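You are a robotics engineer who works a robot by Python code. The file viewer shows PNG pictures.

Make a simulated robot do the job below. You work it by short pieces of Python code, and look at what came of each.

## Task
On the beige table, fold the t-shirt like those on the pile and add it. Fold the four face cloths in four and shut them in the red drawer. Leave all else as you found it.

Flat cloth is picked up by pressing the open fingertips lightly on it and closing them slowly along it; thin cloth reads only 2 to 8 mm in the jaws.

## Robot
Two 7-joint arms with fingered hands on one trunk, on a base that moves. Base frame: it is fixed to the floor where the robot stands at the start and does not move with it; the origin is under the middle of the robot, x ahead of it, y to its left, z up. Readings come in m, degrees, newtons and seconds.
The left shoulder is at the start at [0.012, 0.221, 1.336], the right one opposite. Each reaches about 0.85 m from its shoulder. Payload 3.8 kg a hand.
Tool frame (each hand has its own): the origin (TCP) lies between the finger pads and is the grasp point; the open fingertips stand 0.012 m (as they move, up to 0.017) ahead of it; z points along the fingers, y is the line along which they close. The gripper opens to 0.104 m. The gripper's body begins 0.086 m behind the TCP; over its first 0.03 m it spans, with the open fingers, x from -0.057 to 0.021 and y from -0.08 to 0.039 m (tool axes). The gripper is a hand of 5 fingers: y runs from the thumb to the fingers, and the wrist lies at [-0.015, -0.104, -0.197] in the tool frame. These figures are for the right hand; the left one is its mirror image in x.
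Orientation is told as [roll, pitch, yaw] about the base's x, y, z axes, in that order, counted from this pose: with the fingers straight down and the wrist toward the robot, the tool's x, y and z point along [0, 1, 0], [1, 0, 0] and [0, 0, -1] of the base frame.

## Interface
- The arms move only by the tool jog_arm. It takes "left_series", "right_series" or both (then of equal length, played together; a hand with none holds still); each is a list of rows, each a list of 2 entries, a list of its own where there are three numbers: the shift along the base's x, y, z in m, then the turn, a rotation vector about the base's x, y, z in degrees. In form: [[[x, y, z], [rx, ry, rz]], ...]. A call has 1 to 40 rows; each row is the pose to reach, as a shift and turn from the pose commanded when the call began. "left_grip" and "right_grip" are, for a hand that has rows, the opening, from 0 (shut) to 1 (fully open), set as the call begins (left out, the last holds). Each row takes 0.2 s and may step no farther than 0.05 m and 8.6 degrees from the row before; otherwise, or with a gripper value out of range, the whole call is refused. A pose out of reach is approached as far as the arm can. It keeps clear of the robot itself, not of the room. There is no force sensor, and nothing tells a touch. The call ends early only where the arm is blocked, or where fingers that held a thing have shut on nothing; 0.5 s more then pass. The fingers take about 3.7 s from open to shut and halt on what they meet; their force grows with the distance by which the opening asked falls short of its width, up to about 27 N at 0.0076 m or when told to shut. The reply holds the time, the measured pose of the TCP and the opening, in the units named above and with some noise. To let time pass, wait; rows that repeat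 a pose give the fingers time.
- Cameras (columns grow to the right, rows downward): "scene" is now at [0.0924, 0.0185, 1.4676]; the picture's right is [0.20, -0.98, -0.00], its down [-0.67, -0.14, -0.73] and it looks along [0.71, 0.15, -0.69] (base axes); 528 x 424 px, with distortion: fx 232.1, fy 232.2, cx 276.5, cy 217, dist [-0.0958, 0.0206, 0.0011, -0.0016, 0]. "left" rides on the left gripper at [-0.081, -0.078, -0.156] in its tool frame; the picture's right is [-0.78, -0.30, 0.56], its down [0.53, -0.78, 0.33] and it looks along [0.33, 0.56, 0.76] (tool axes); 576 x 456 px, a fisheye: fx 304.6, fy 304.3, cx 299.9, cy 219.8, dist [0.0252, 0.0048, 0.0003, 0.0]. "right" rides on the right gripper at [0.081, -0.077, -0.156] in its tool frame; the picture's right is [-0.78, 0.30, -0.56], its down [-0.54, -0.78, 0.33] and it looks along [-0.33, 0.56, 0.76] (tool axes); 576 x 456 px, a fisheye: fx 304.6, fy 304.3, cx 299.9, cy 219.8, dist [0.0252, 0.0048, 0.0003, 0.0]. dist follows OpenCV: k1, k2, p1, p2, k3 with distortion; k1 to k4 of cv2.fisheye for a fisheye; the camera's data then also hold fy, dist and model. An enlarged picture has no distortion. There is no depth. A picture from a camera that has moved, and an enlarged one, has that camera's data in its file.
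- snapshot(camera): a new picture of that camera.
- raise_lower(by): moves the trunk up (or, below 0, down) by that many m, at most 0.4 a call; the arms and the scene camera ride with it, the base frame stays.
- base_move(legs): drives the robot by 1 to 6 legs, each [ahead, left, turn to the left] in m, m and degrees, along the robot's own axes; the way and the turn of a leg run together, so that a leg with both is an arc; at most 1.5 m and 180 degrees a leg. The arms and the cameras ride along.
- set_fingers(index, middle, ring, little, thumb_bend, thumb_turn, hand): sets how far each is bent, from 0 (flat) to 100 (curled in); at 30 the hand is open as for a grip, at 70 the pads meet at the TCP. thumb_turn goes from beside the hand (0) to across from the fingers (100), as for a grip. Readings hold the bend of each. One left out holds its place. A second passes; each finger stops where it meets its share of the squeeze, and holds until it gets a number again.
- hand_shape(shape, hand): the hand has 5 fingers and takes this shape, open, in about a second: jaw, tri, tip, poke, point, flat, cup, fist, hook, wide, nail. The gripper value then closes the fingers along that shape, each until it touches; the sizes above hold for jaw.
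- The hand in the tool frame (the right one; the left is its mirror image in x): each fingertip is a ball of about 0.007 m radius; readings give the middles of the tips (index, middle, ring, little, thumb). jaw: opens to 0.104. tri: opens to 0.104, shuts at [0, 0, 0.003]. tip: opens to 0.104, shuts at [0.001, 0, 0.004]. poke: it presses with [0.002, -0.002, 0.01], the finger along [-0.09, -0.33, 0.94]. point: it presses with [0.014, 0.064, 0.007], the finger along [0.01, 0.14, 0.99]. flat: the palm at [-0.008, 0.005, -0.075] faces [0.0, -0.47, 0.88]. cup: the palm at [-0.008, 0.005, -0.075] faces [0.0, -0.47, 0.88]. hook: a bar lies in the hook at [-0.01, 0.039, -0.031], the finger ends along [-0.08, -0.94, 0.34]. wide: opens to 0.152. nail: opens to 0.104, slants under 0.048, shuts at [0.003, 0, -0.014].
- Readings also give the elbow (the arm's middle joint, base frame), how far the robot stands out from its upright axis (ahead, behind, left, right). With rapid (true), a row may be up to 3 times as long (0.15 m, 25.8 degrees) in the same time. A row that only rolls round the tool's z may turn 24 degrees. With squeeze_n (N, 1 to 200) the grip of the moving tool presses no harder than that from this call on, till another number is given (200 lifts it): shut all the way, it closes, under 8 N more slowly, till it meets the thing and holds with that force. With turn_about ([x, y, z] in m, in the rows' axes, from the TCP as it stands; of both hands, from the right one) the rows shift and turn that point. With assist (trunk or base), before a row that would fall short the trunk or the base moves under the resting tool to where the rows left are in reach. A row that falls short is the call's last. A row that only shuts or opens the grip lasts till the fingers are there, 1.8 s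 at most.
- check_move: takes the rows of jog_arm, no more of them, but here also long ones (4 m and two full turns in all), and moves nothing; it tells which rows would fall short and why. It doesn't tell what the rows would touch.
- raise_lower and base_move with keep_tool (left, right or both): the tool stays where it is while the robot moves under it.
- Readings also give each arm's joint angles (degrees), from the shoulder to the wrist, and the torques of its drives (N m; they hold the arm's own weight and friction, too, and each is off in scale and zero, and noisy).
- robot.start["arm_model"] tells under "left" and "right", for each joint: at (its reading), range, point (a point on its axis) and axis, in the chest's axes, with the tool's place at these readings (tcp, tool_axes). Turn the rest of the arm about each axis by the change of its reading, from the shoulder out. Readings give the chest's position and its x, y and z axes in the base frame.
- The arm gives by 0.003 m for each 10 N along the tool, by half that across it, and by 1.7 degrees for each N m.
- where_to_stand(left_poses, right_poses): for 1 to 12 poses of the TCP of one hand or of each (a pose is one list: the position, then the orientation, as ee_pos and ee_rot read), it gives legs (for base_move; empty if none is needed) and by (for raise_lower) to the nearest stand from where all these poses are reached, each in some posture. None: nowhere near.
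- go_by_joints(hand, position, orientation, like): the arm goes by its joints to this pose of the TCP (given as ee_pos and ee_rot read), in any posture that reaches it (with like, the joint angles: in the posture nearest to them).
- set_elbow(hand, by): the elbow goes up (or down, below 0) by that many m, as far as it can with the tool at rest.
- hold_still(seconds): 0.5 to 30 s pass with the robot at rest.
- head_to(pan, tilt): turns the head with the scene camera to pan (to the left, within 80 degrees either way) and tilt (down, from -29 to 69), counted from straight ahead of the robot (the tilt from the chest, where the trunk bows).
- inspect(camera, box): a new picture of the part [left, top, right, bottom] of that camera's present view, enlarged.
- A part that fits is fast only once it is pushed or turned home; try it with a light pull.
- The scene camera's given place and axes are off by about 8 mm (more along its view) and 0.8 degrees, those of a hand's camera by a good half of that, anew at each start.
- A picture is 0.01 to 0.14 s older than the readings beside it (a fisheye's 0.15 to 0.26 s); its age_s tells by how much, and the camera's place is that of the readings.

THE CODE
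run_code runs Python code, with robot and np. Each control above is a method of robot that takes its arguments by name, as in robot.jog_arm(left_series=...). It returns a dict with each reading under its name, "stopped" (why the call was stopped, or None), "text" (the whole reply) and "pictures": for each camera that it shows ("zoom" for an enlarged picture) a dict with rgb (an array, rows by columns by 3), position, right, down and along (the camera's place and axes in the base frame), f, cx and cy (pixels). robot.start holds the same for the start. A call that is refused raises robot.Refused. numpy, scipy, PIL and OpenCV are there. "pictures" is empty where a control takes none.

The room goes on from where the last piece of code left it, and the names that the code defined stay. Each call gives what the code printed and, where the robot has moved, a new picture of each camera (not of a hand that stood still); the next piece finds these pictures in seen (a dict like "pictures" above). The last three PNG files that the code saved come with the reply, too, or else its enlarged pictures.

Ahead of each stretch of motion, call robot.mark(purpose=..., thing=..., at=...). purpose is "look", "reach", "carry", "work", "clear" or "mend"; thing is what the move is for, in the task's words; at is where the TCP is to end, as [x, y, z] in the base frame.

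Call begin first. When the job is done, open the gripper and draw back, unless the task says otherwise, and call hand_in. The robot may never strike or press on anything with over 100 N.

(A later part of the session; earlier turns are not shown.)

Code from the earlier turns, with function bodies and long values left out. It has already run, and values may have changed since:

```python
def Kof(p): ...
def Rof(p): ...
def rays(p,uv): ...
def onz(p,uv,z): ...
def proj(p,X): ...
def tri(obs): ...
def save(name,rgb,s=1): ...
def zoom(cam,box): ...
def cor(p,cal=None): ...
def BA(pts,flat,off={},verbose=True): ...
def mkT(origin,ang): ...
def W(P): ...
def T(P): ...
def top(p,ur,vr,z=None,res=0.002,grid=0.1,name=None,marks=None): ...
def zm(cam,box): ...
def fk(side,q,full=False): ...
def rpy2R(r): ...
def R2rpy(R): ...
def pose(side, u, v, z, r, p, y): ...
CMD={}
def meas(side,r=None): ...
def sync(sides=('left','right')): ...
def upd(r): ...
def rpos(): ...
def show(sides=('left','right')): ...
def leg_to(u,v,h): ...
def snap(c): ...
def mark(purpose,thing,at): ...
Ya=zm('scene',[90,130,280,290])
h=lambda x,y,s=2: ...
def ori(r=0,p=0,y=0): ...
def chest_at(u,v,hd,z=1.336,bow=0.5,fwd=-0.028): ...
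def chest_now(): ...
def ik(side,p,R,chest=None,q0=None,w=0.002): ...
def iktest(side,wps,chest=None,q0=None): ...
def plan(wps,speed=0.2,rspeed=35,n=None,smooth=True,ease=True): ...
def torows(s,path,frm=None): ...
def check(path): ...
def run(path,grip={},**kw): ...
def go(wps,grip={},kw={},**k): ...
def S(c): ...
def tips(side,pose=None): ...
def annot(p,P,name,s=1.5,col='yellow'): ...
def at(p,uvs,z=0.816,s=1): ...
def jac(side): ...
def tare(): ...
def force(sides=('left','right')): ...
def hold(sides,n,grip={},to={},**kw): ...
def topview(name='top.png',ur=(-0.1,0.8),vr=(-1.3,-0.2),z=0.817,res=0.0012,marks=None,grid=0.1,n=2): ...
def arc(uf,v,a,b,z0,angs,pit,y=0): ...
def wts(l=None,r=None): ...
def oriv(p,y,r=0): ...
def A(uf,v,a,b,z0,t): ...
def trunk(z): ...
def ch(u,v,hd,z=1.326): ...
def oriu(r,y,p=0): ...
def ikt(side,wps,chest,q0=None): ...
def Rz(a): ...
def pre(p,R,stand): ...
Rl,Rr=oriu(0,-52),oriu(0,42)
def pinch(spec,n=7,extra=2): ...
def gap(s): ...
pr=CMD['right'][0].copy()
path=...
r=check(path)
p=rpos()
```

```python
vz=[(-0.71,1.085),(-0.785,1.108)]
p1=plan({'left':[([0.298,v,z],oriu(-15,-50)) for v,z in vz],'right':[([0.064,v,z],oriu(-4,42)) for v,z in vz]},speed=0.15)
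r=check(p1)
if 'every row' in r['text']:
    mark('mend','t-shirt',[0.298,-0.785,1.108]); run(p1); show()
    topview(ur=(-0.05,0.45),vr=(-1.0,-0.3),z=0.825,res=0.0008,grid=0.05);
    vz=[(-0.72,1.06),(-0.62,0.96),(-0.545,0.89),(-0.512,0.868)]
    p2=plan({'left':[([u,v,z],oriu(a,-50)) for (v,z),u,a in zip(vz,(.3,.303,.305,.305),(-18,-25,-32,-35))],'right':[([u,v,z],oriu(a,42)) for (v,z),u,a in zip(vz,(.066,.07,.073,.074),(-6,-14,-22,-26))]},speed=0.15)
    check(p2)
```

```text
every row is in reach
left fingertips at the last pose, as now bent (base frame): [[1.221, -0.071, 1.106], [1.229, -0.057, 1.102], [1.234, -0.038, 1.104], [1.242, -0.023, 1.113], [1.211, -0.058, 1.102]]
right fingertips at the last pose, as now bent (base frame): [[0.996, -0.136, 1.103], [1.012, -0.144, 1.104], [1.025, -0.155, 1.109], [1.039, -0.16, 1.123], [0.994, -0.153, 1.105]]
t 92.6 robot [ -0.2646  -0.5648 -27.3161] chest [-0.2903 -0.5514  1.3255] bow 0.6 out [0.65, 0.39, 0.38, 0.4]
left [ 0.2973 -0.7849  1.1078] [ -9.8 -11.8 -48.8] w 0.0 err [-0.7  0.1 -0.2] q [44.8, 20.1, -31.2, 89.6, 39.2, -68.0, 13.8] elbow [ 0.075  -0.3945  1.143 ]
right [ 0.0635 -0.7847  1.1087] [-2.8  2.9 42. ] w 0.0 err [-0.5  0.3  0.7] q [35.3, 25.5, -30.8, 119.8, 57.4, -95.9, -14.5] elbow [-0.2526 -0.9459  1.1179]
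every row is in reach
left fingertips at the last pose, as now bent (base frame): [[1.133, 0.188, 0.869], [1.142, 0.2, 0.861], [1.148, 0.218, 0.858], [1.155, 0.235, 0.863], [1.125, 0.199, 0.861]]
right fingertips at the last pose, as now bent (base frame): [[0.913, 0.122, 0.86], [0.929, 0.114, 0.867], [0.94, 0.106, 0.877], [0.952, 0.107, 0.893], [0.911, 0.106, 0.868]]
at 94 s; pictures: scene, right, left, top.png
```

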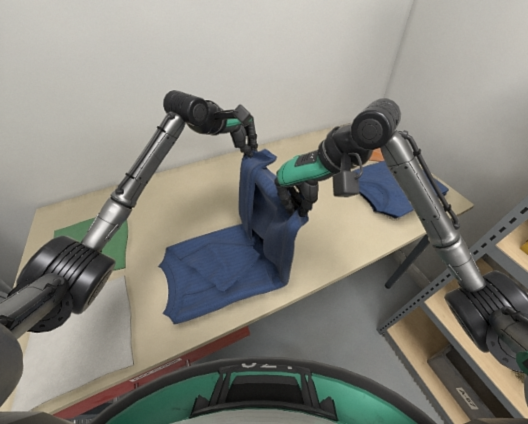

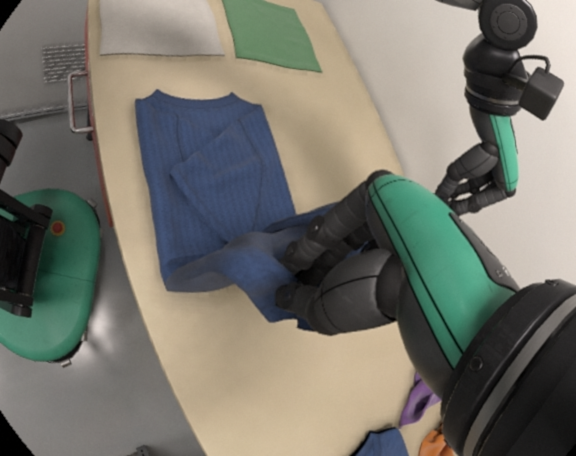

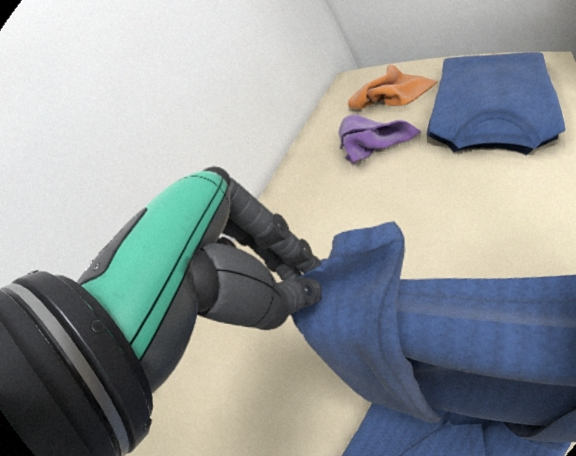

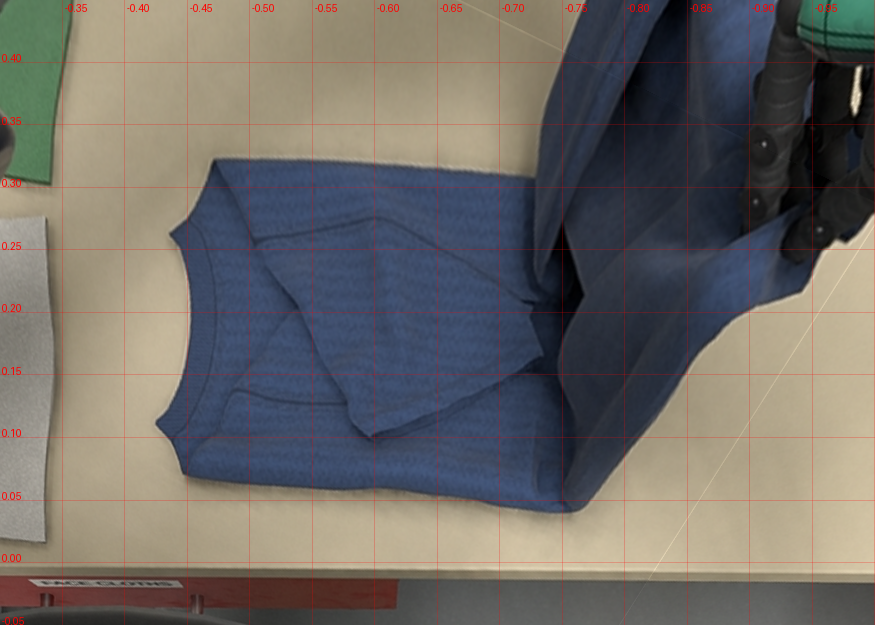

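```python
mark('work','t-shirt',[0.305,-0.512,0.868])
vz=[(-0.765,1.075),(-0.71,1.04),(-0.62,0.955),(-0.545,0.888),(-0.515,0.868)]
p2=plan({'left':[([u,v,z],oriu(a,-50)) for (v,z),u,a in zip(vz,(.298,.3,.303,.305,.305),(-16,-18,-25,-32,-35))],'right':[([u,v,z],oriu(a,42)) for (v,z),u,a in zip(vz,(.064,.066,.07,.073,.074),(-5,-6,-14,-22,-26))]},speed=0.14)
run(p2); show()
save('a.png',zm('scene',[130,190,330,350])['rgb'],1.8)
topview(ur=(-0.05,0.45),vr=(-1.0,-0.3),z=0.828,res=0.0008,grid=0.05);
```

```text
t 98.0 robot [ -0.2646  -0.5648 -27.3161] chest [-0.2905 -0.5513  1.3264] bow 0.6 out [0.53, 0.39, 0.5, 0.32]
left [ 0.305  -0.5145  0.868 ] [-24.1 -26.4 -44.3] w 0.0 err [-0.   0.5  0. ] q [1.1, 33.0, -0.6, 72.8, 106.3, -45.1, -64.3] elbow [-0.0528 -0.246   1.0821]
right [ 0.0738 -0.5143  0.8684] [-20.1  17.2  39. ] w 0.0 err [-0.2  0.7  0.4] q [35.2, -9.1, -85.7, 80.6, 11.1, -78.1, 12.7] elbow [-0.1771 -0.7742  1.094 ]
at 98 s; pictures: scene, right, left, a.png, top.png
```

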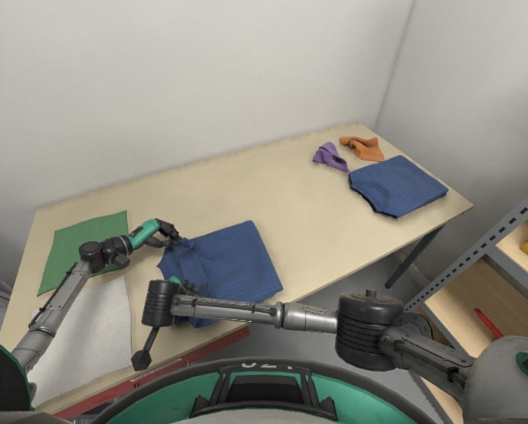

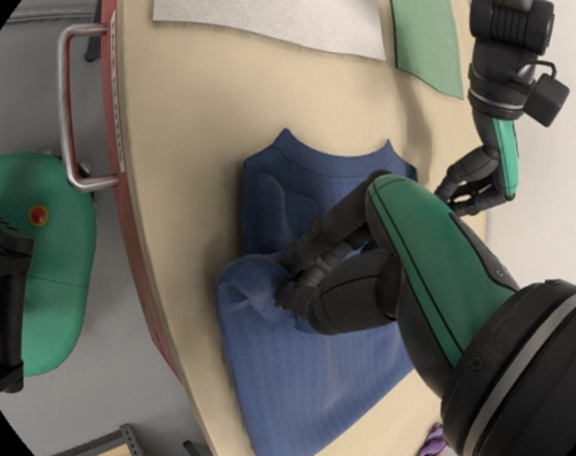

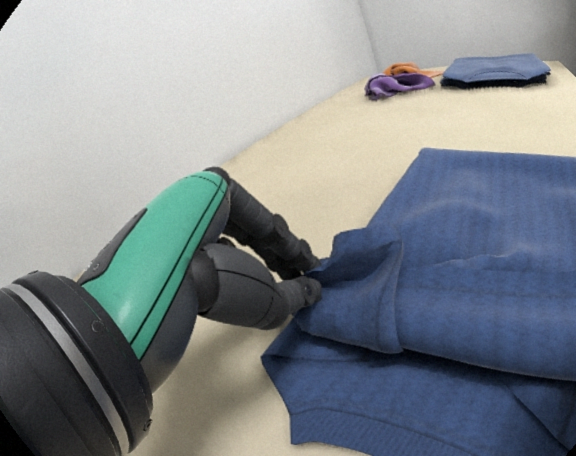

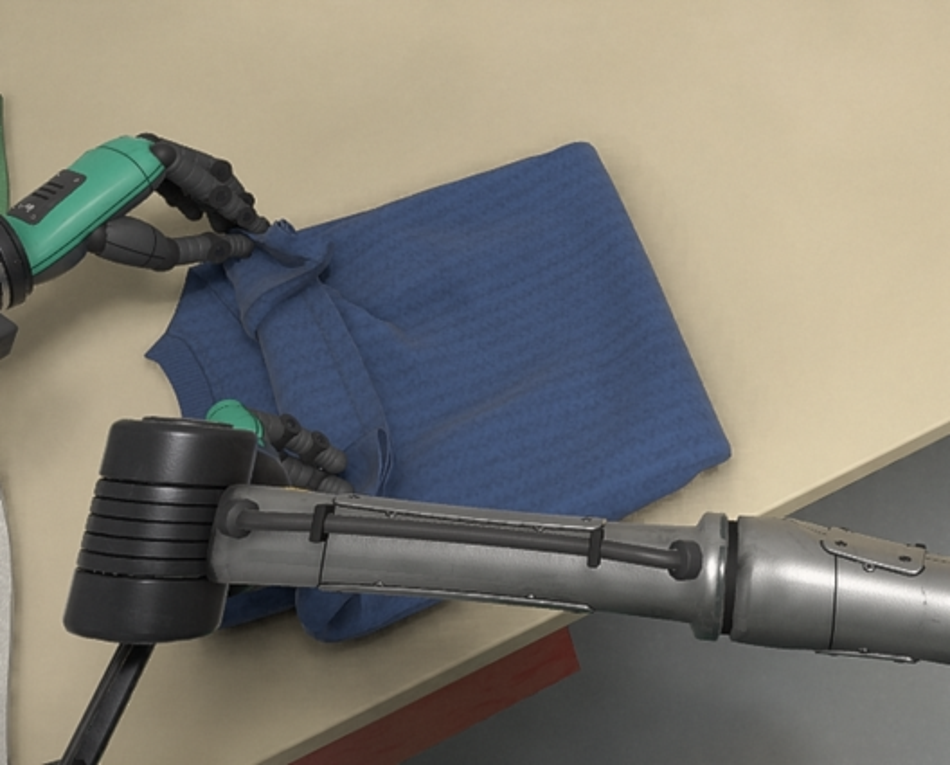

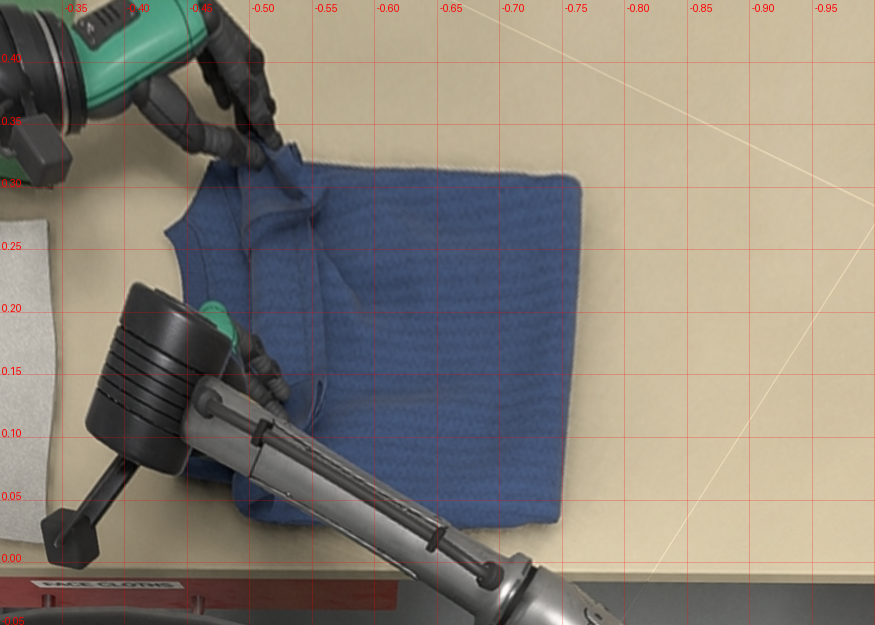

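```python
def both(rows):
    return {'left':[([ul_,v,z],oriu(a,-50)) for (ul_,ur2,v,z,dv,dz,a,b) in rows],'right':[([ur2,v+dv,z+dz],oriu(b,42)) for (ul_,ur2,v,z,dv,dz,a,b) in rows]}
p1=plan(both([(.303,.078,-0.60,0.95,0,0,-25,-14),(.298,.082,-0.71,1.04,0,-.005,-18,-6),(.292,.083,-0.81,1.05,0,-.01,-15,-4),(.288,.082,-0.895,1.02,0.005,-.01,-15,-4)]),speed=0.17)
r=check(p1)
if 'every row' in r['text']:
    mark('mend','t-shirt',[0.288,-0.895,1.02]); run(p1); show()
    save('a.png',zm('scene',[150,130,370,330])['rgb'],1.8)
    topview(ur=(-0.05,0.45),vr=(-1.0,-0.3),z=0.825,res=0.0008,grid=0.05);
```

```text
every row is in reach
left fingertips at the last pose, as now bent (base frame): [[1.249, -0.178, 1.018], [1.257, -0.163, 1.014], [1.262, -0.145, 1.016], [1.27, -0.13, 1.025], [1.24, -0.165, 1.014]]
right fingertips at the last pose, as now bent (base frame): [[1.049, -0.228, 1.006], [1.065, -0.238, 1.006], [1.078, -0.248, 1.011], [1.091, -0.252, 1.025], [1.047, -0.245, 1.007]]
t 104.7 robot [ -0.2646  -0.5648 -27.3161] chest [-0.2902 -0.5509  1.3259] bow 0.6 out [0.69, 0.39, 0.3, 0.5]
left [ 0.2875 -0.8944  1.0204] [ -9.7 -11.6 -49.2] w 0.0 err [-0.5  0.6  0.4] q [49.7, 3.9, -39.9, 62.5, 31.0, -51.3, 13.6] elbow [ 0.0565 -0.4803  1.1511]
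right [ 0.082  -0.8891  1.0103] [-3.1  3.1 42. ] w 0.0 err [-0.   0.9  0.3] q [42.0, 46.9, -47.9, 103.5, 73.8, -67.5, -29.8] elbow [-0.3072 -1.0143  1.1767]
at 105 s; pictures: scene, right, left, a.png, top.png
```

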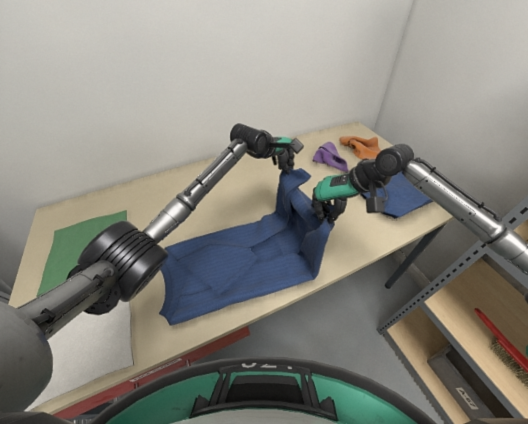

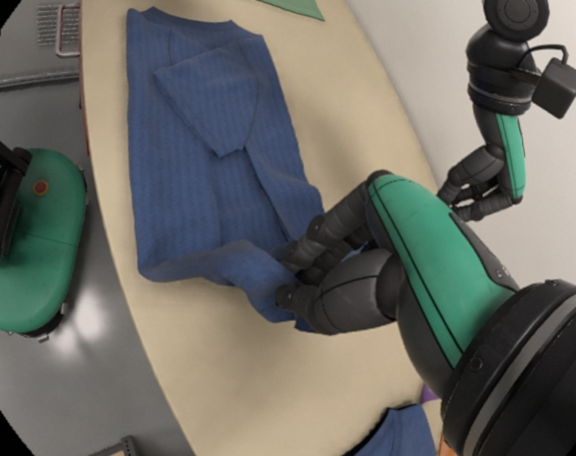

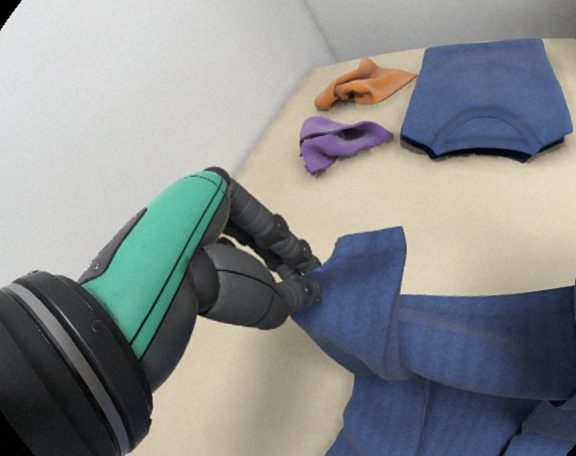

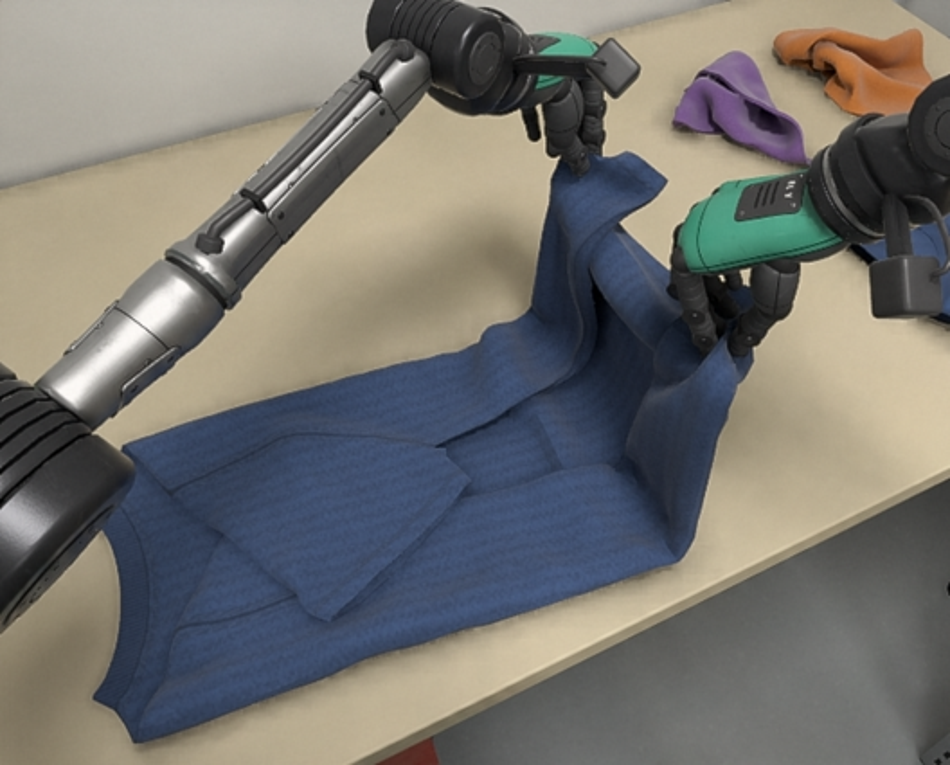

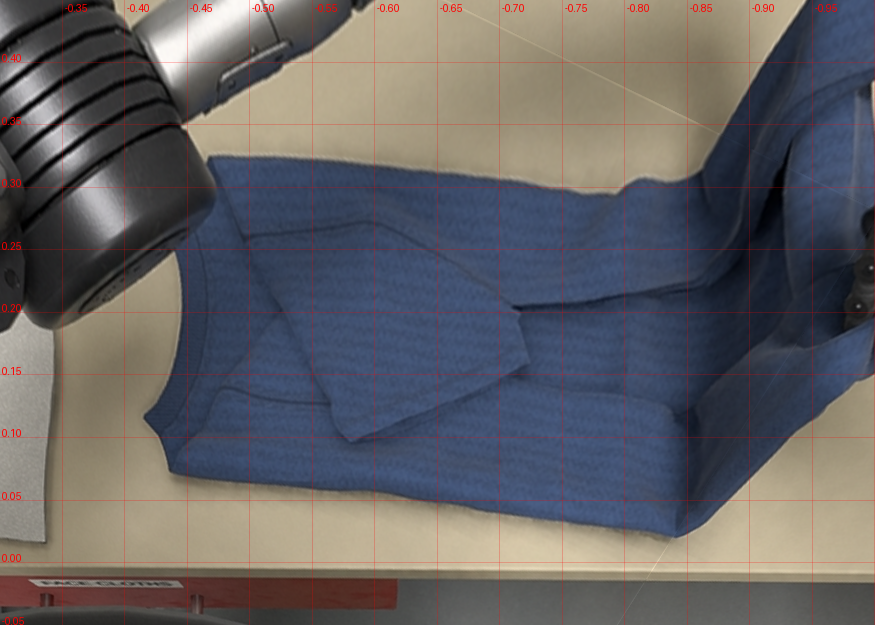

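```python
Lw=[(0.278,-0.79,1.03,-16),(0.286,-0.70,1.02,-20),(0.296,-0.61,0.94,-27),(0.304,-0.545,0.883,-33),(0.307,-0.52,0.866,-35)]
Rw=[(0.074,-0.775,1.03,-4),(0.083,-0.68,1.02,-7),(0.093,-0.59,0.94,-15),(0.101,-0.525,0.883,-23),(0.104,-0.50,0.866,-26)]
p2=plan({'left':[(w[:3],oriu(w[3],-54)) for w in Lw],'right':[(w[:3],oriu(w[3],38)) for w in Rw]},speed=0.13)
r=check(p2)
if 'every row' in r['text']:
    mark('work','t-shirt',Lw[-1][:3]); run(p2); show()
    save('a.png',zm('scene',[130,190,330,350])['rgb'],1.8)
    topview(ur=(-0.05,0.45),vr=(-1.0,-0.3),z=0.828,res=0.0008,grid=0.05);
```

```text
every row is in reach
left fingertips at the last pose, as now bent (base frame): [[1.137, 0.181, 0.866], [1.148, 0.193, 0.86], [1.154, 0.211, 0.857], [1.162, 0.227, 0.863], [1.13, 0.192, 0.858]]
right fingertips at the last pose, as now bent (base frame): [[0.938, 0.145, 0.858], [0.953, 0.135, 0.865], [0.963, 0.126, 0.875], [0.975, 0.126, 0.892], [0.934, 0.128, 0.866]]
t 110.7 robot [ -0.2646  -0.5648 -27.3161] chest [-0.2905 -0.5516  1.3257] bow 0.6 out [0.53, 0.39, 0.51, 0.32]
left [ 0.3067 -0.52    0.8665] [-22.3 -27.7 -48.3] w 0.0 err [-0.3 -0.   0.5] q [3.6, 35.2, -4.8, 70.1, 111.6, -45.7, -69.9] elbow [-0.0406 -0.2448  1.0869]
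right [ 0.1041 -0.4994  0.8667] [-21.   15.6  35. ] w 0.0 err [0.1 0.6 0.7] q [41.5, -15.3, -90.2, 70.6, 15.1, -74.3, 20.0] elbow [-0.1489 -0.7548  1.1189]
at 111 s; pictures: scene, right, left, a.png, top.png
```

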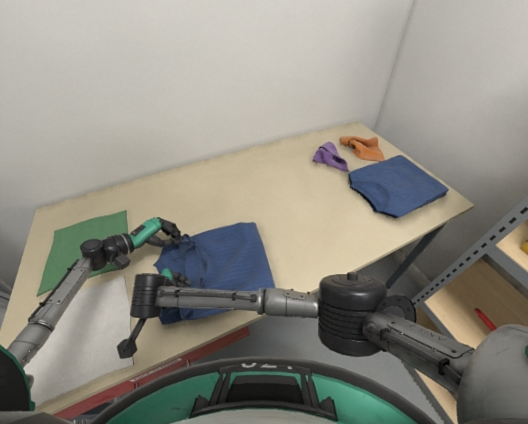

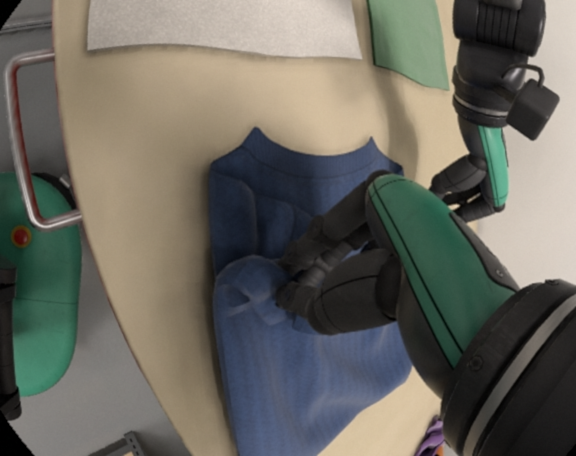

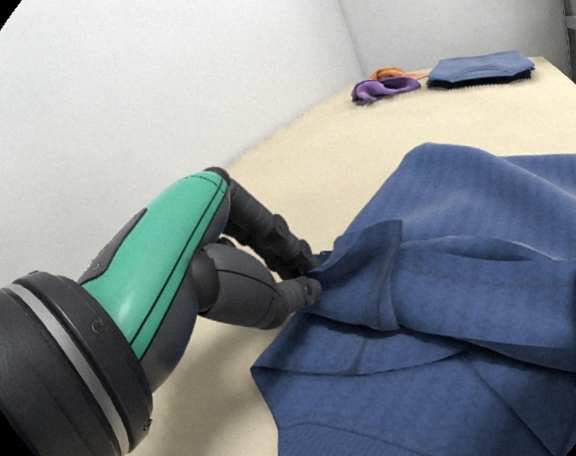

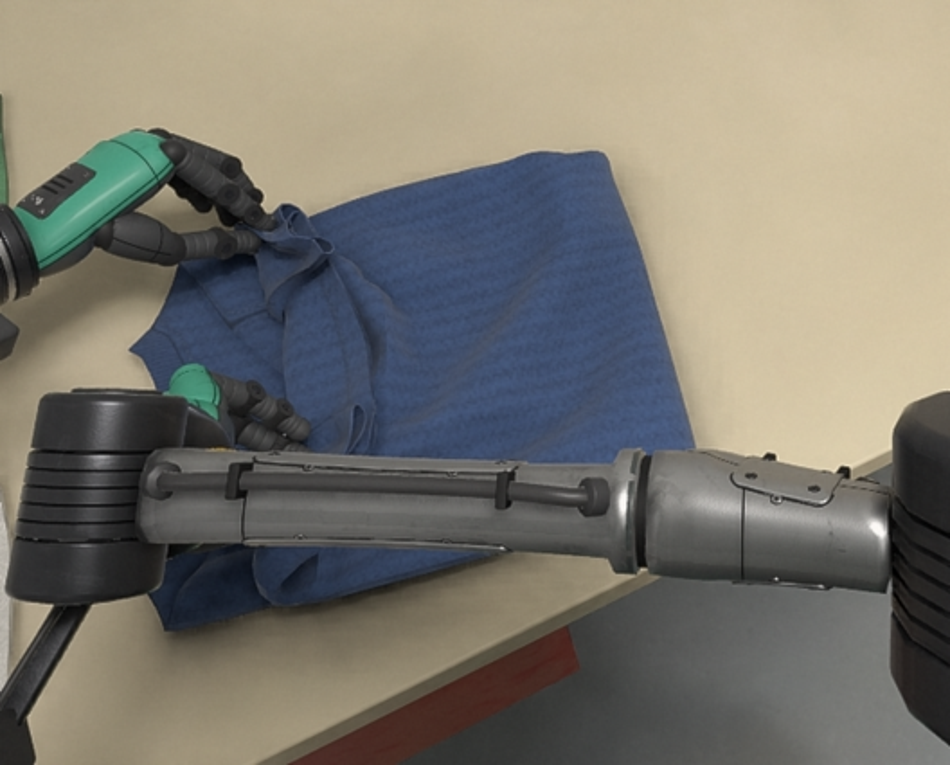

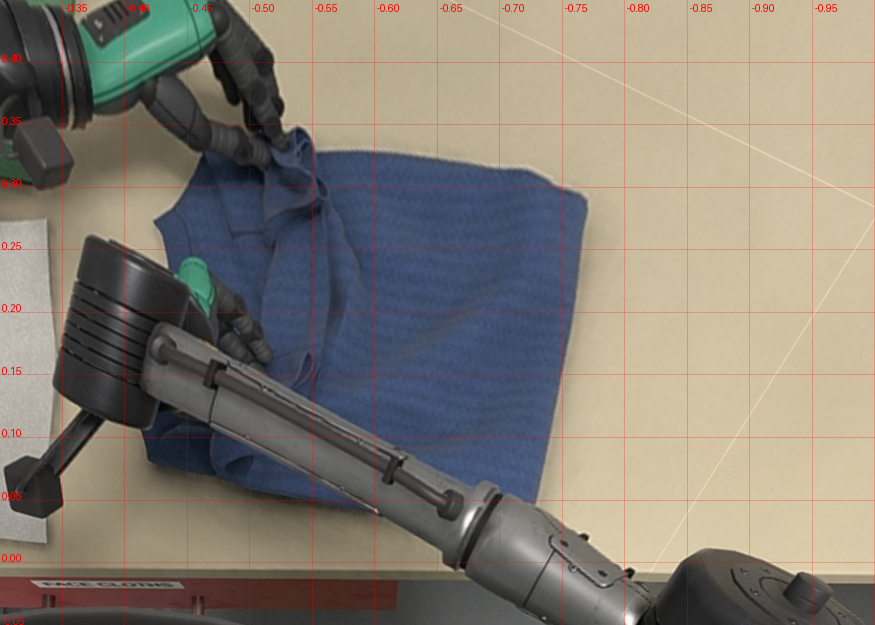

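```python
go({'left':[([0.311,-0.506,0.866],oriu(-35,-54))],'right':[([0.102,-0.494,0.866],oriu(-26,38))]},n=2,ease=False)
mark('clear','t-shirt',[0.31,-0.49,0.91])
go({'left':[([0.312,-0.501,0.868],oriu(-35,-54)),([0.312,-0.485,0.885],oriu(-30,-54)),([0.305,-0.50,0.92],oriu(-15,-54))],'right':[([0.102,-0.49,0.868],oriu(-26,38)),([0.102,-0.478,0.885],oriu(-20,38)),([0.10,-0.50,0.92],oriu(-5,38))]},speed=0.04,grip={'left':0.22,'right':0.25})
show()
save('a.png',zm('scene',[130,190,330,350])['rgb'],1.8)
topview(ur=(-0.05,0.45),vr=(-1.0,-0.3),z=0.828,res=0.0008,grid=0.05);
```

```text
t 114.4 robot [ -0.2646  -0.5648 -27.3161] chest [-0.2905 -0.5512  1.3251] bow 0.6 out [0.54, 0.39, 0.53, 0.32]
left [ 0.3049 -0.4985  0.9195] [ -8.8 -12.2 -52.9] w 0.023 err [-0.1  1.5 -0.5] q [3.9, 56.9, -17.3, 92.1, 86.7, -36.6, -30.0] elbow [-0.0107 -0.1771  1.16  ]
right [ 0.0998 -0.4986  0.9201] [-4.2  2.9 38. ] w 0.0248 err [-0.2  1.4  0.1] q [46.2, -0.6, -85.7, 90.4, 28.1, -63.9, 24.6] elbow [-0.1539 -0.8336  1.122 ]
at 114 s; pictures: scene, right, left, a.png, top.png
```

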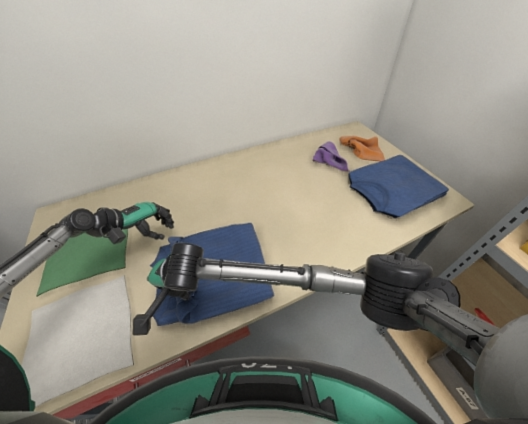

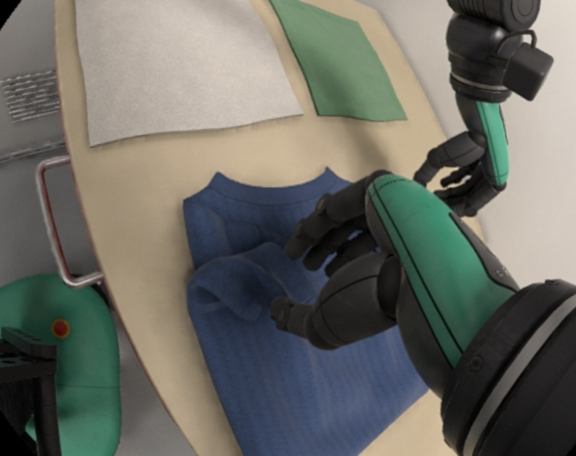

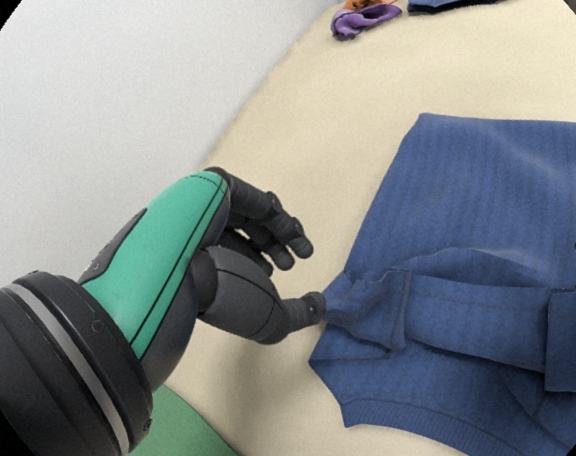

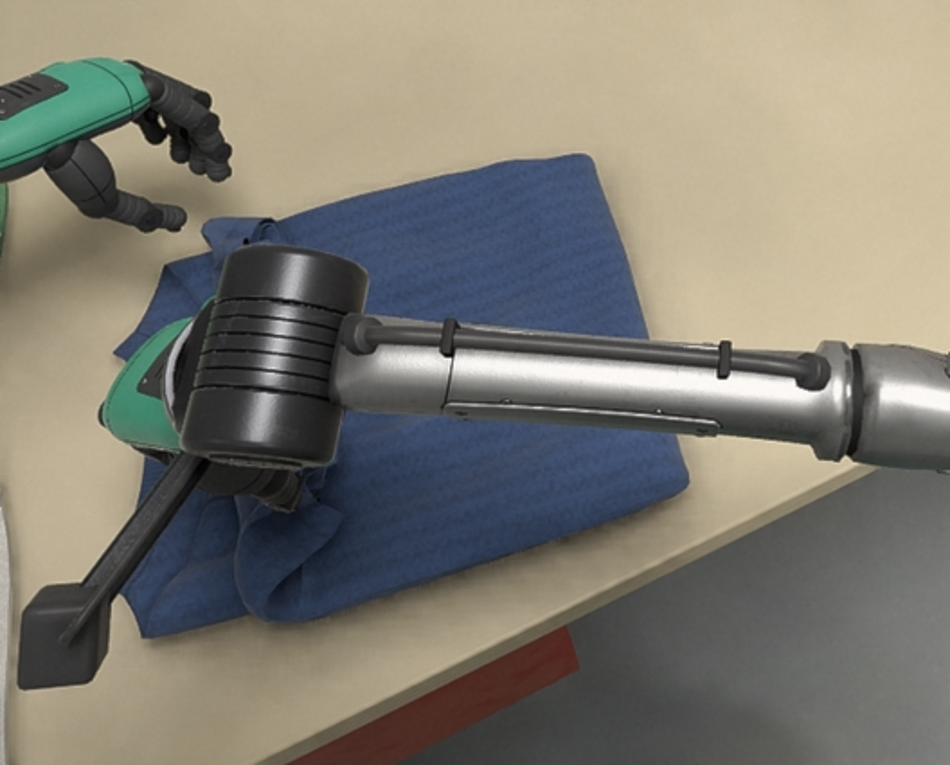

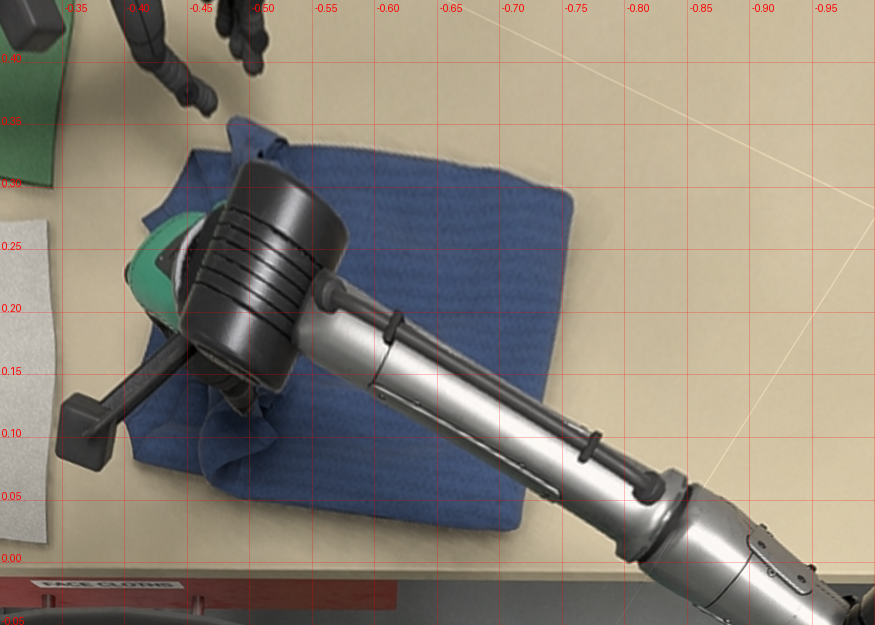

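```python
mark('work','t-shirt',[0.275,-0.585,0.875])
go({'left':[([0.275,-0.59,0.885],oriu(0,-54))],'right':[([0.092,-0.565,0.885],oriu(0,50))]},speed=0.12,grip={'left':0.04,'right':0.04})
show()
L2,R2=snap('left'),snap('right'); C2=zm('scene',[130,200,300,340])
save('a.png',L2['rgb'],1.6); save('b.png',R2['rgb'],1.6); save('c.png',C2['rgb'],1.8)
```

```text
t 116.0 robot [ -0.2646  -0.5648 -27.3161] chest [-0.2904 -0.5512  1.3251] bow 0.7 out [0.55, 0.39, 0.49, 0.32]
left [ 0.2749 -0.5893  0.8847] [  0.   -0.2 -54. ] w 0.0037 err [-0.1  0.7 -0.3] q [18.3, 43.7, -33.1, 94.1, 46.2, -49.7, -0.5] elbow [ 0.0144 -0.2459  1.1211]
right [ 0.0922 -0.5649  0.8849] [ 0.   0.1 50. ] w 0.0051 err [ 0.2  0.1 -0.1] q [47.1, 12.8, -85.3, 91.9, 46.2, -49.0, 2.1] elbow [-0.1829 -0.8954  1.126 ]
at 116 s; pictures: scene, right, left, a.png, b.png, c.png
```

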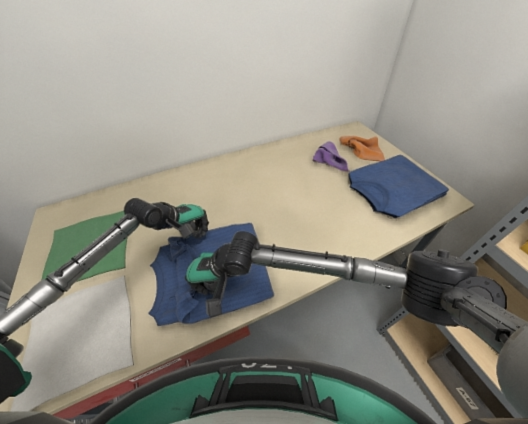

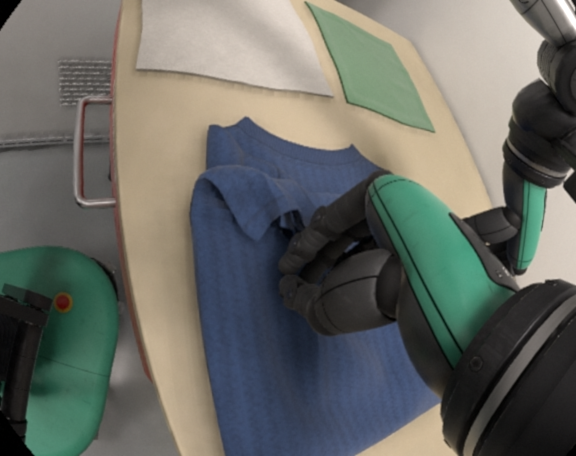

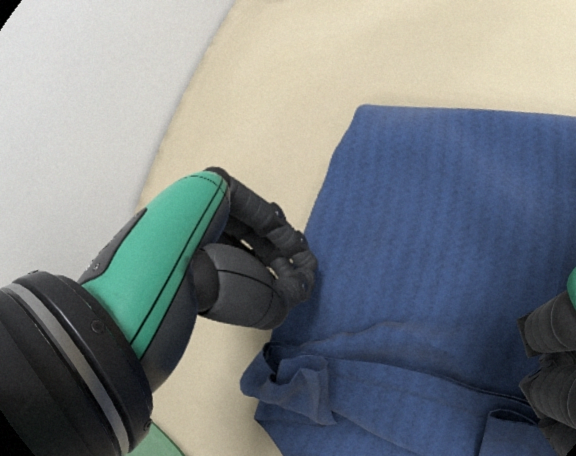

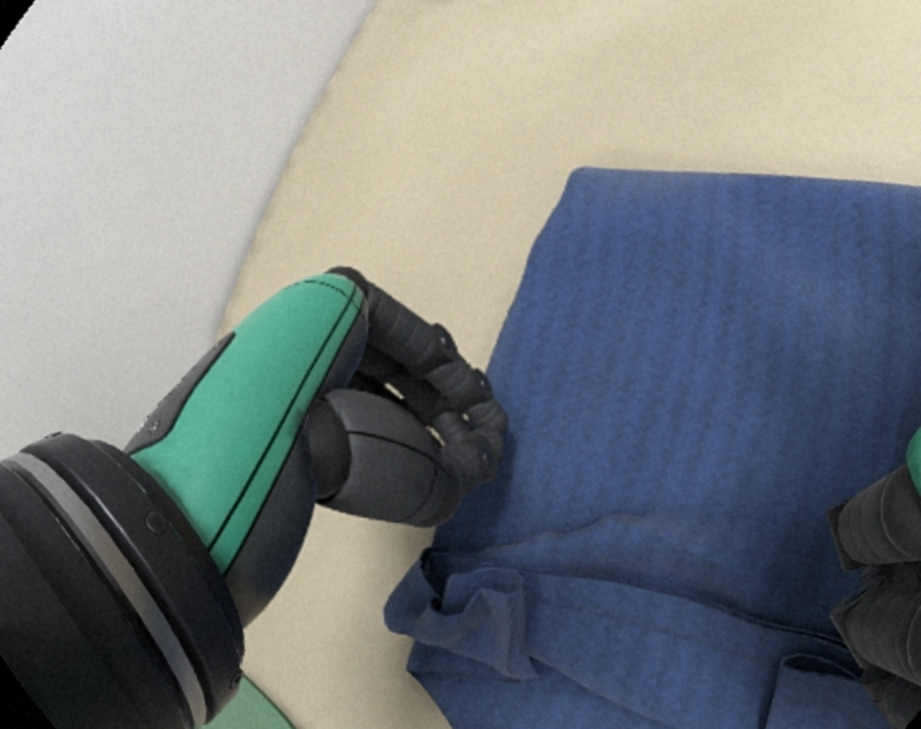

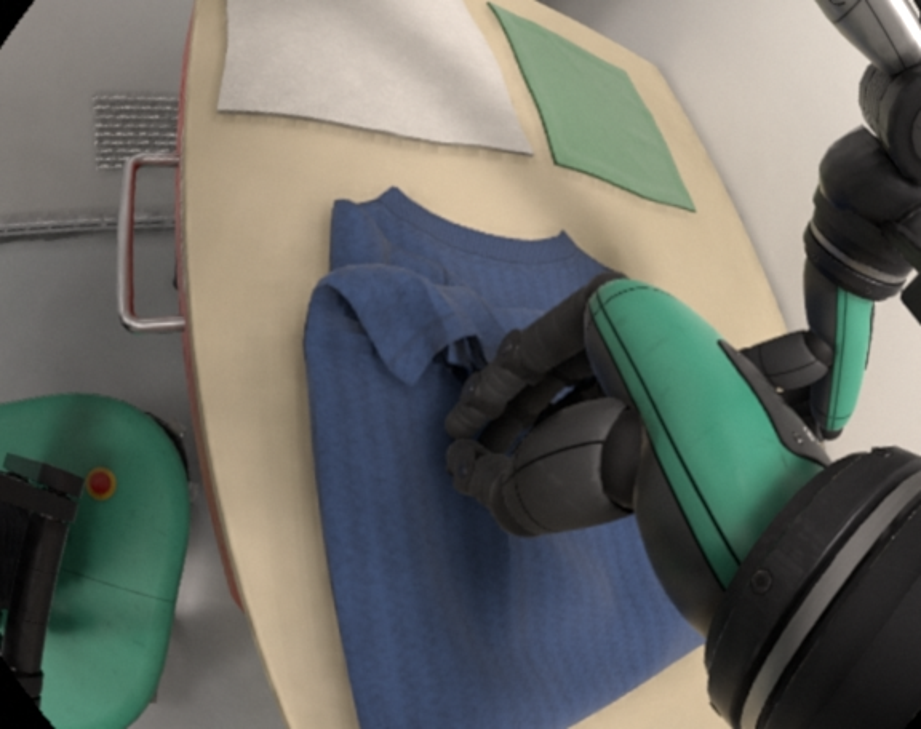

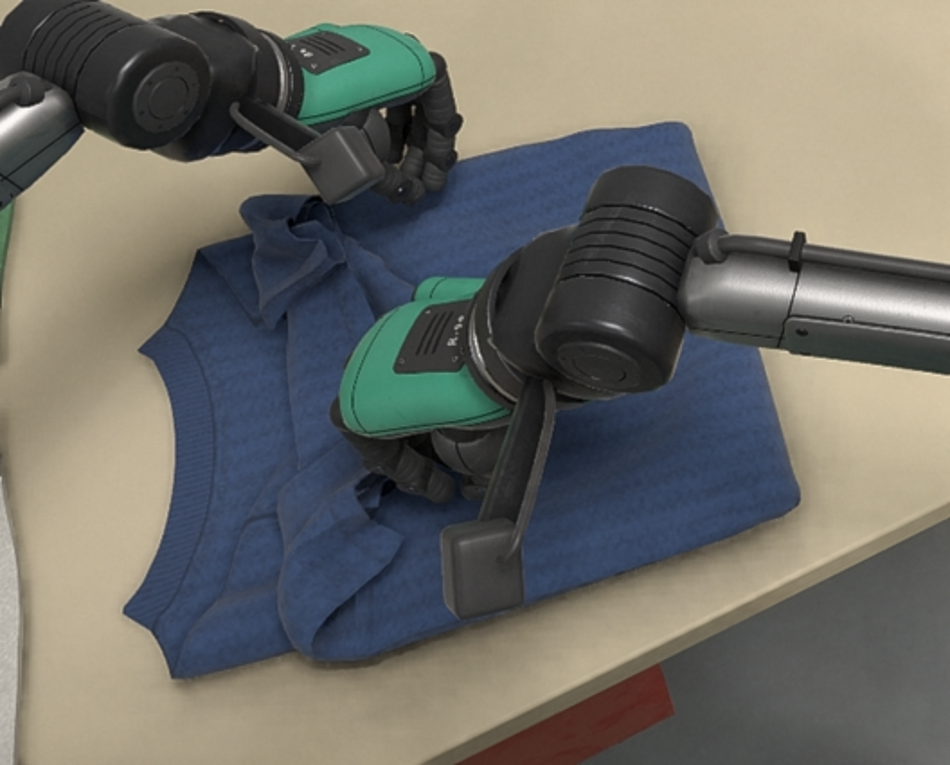

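```python
def t3(*o):
    X,e=tri([(cor(p),h(x,y,s)) for p,x,y,s in o]); return T(X),e
print('near hem corner',t3((R2,412,385,1.6),(C2,403,536,1.8)))
print('flap corner far',t3((L2,536,678,1.6),(C2,270,328,1.8)))
print('flap top far',t3((L2,521,573,1.6),(C2,345,262,1.8)))
print('far shoulder',t3((L2,408,670,1.6),(C2,197,250,1.8)))
print('near shoulder',t3((R2,336,200,1.6),(C2,174,678,1.8)))
print('near collar',t3((R2,394,187,1.6),(C2,122,611,1.8)))
print('far collar',t3((R2,564,231,1.6),(C2,139,349,1.8)))
print('far fold',t3((L2,578,169,1.6),(C2,686,124,1.8)))
print('white',t3((R2,533,153,1.6),(Ya,359,389,2)))
```

```text
near hem corner (array([ 0.1091, -0.52  ,  0.8122]), [0.0, 0.0])
flap corner far (array([ 0.2565, -0.4837,  0.8244]), [0.0019, 0.0019])
flap top far (array([ 0.2643, -0.5362,  0.8492]), [0.0021, 0.0021])
far shoulder (array([ 0.3432, -0.4491,  0.8104]), [0.0012, 0.0012])
near shoulder (array([ 0.0856, -0.4049,  0.8197]), [0.0005, 0.0005])
near collar (array([ 0.1369, -0.381 ,  0.8061]), [0.0005, 0.0005])
far collar (array([ 0.2898, -0.408 ,  0.8085]), [0.0007, 0.0007])
far fold (array([ 0.2797, -0.7547,  0.8417]), [0.0001, 0.0001])
white (array([ 0.2765, -0.3366,  0.8199]), [0.0008, 0.0008])
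at 116 s; pictures: none, as the robot has not moved
```

```python
mark('work','t-shirt',[0.30,-0.44,0.89])
path=plan({'left':[([0.278,-0.578,0.847],oriu(0,-54)),([0.288,-0.51,0.846],oriu(0,-54)),([0.297,-0.455,0.85],oriu(0,-54)),([0.30,-0.44,0.89],oriu(0,-54))],
 'right':[([0.092,-0.552,0.846],oriu(0,52)),([0.10,-0.48,0.845],oriu(0,52)),([0.108,-0.425,0.849],oriu(0,52)),([0.11,-0.41,0.89],oriu(0,52))]},speed=0.07)
r=check(path)
if 'every row' in r['text']:
    run(path); show()
    save('c.png',zm('scene',[130,200,300,340])['rgb'],1.8)
    topview(ur=(-0.05,0.45),vr=(-1.0,-0.3),z=0.828,res=0.0008,grid=0.05);
```

```text
every row is in reach
left fingertips at the last pose, as now bent (base frame): [[1.107, 0.253, 0.886], [1.117, 0.267, 0.886], [1.127, 0.28, 0.89], [1.136, 0.293, 0.902], [1.096, 0.268, 0.887]]
right fingertips at the last pose, as now bent (base frame): [[0.912, 0.237, 0.886], [0.928, 0.231, 0.886], [0.944, 0.227, 0.89], [0.96, 0.224, 0.902], [0.912, 0.217, 0.888]]
t 119.7 robot [ -0.2646  -0.5648 -27.3161] chest [-0.2905 -0.5512  1.3255] bow 0.6 out [0.51, 0.39, 0.55, 0.32]
left [ 0.2993 -0.4393  0.8896] [  0.   -0.2 -53.9] w 0.0039 err [-0.7  0.7 -0.4] q [4.9, 64.3, -24.2, 93.4, 74.6, -38.2, -20.2] elbow [-0.0025 -0.1607  1.1897]
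right [ 0.1095 -0.4092  0.8905] [ 0.   0.3 52. ] w 0.0057 err [-0.5  0.8  0.5] q [44.4, -14.9, -87.5, 68.6, 39.6, -50.3, 5.9] elbow [-0.1393 -0.7613  1.1278]
at 120 s; pictures: scene, right, left, c.png, top.png
```

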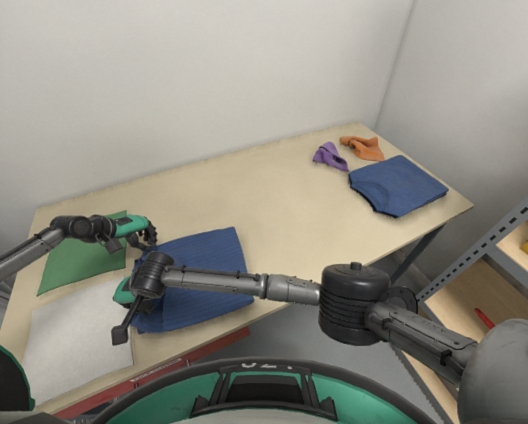

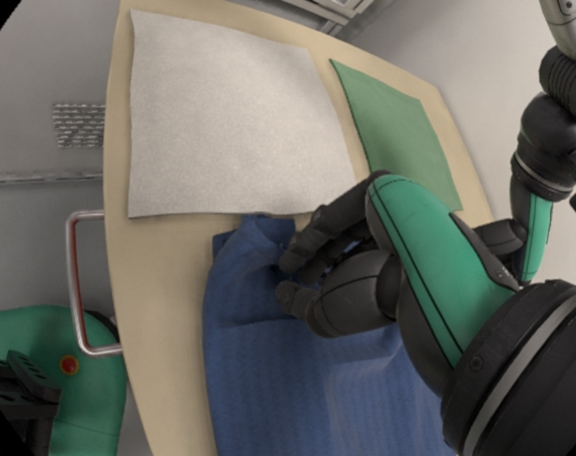

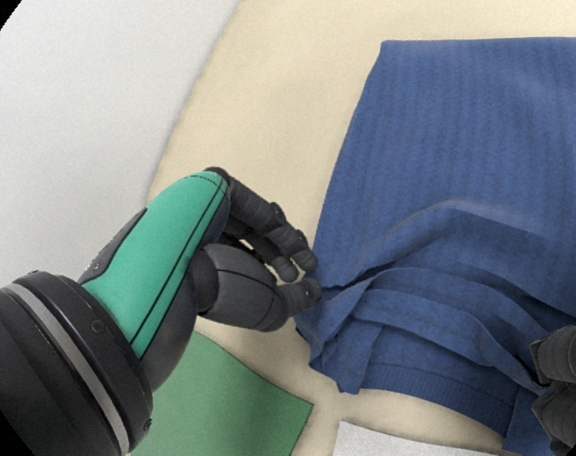

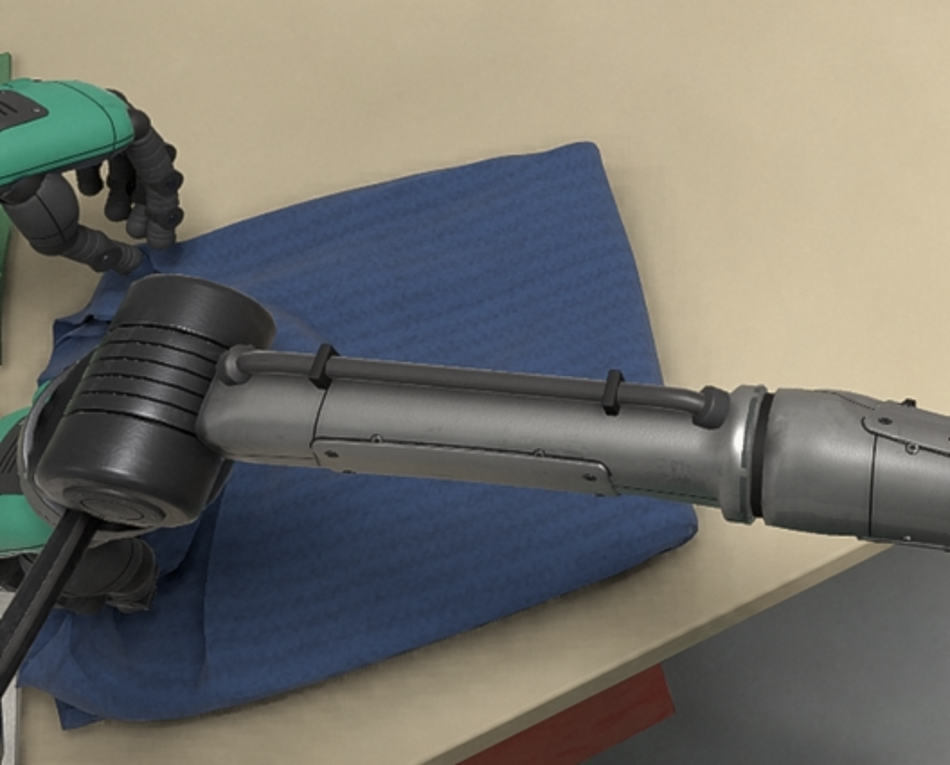

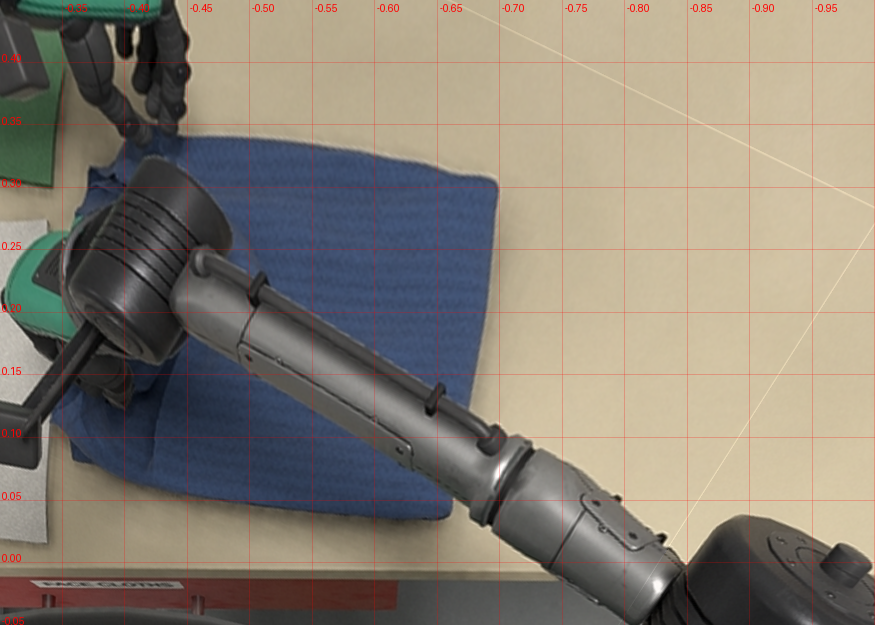

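```python
mark('mend','t-shirt',[0.16,-0.62,0.90])
go({'right':[([0.15,-0.63,0.92],oriu(0,40))],'left':[([0.30,-0.38,0.93],oriu(0,-54))]},speed=0.18)
show()
L2,R2=snap('left'),snap('right'); C2=zm('scene',[100,215,240,345])
save('a.png',L2['rgb'],1.6); save('b.png',R2['rgb'],1.6); save('c.png',C2['rgb'],2)
```

```text
t 121.9 robot [ -0.2646  -0.5648 -27.3161] chest [-0.2905 -0.5514  1.3255] bow 0.6 out [0.48, 0.39, 0.57, 0.34]
left [ 0.2995 -0.3799  0.9302] [  0.1  -0.3 -53.9] w 0.0039 err [-0.5  0.1  0.2] q [-9.1, 79.1, -14.5, 96.6, 94.2, -32.9, -29.4] elbow [-0.0075 -0.1271  1.259 ]
right [ 0.1497 -0.6294  0.9205] [ 0.  -0.1 39.9] w 0.0057 err [-0.3  0.6  0.5] q [51.8, 15.4, -79.6, 88.6, 50.1, -50.9, 4.4] elbow [-0.1752 -0.9143  1.1479]
at 122 s; pictures: scene, right, left, a.png, b.png, c.png
```

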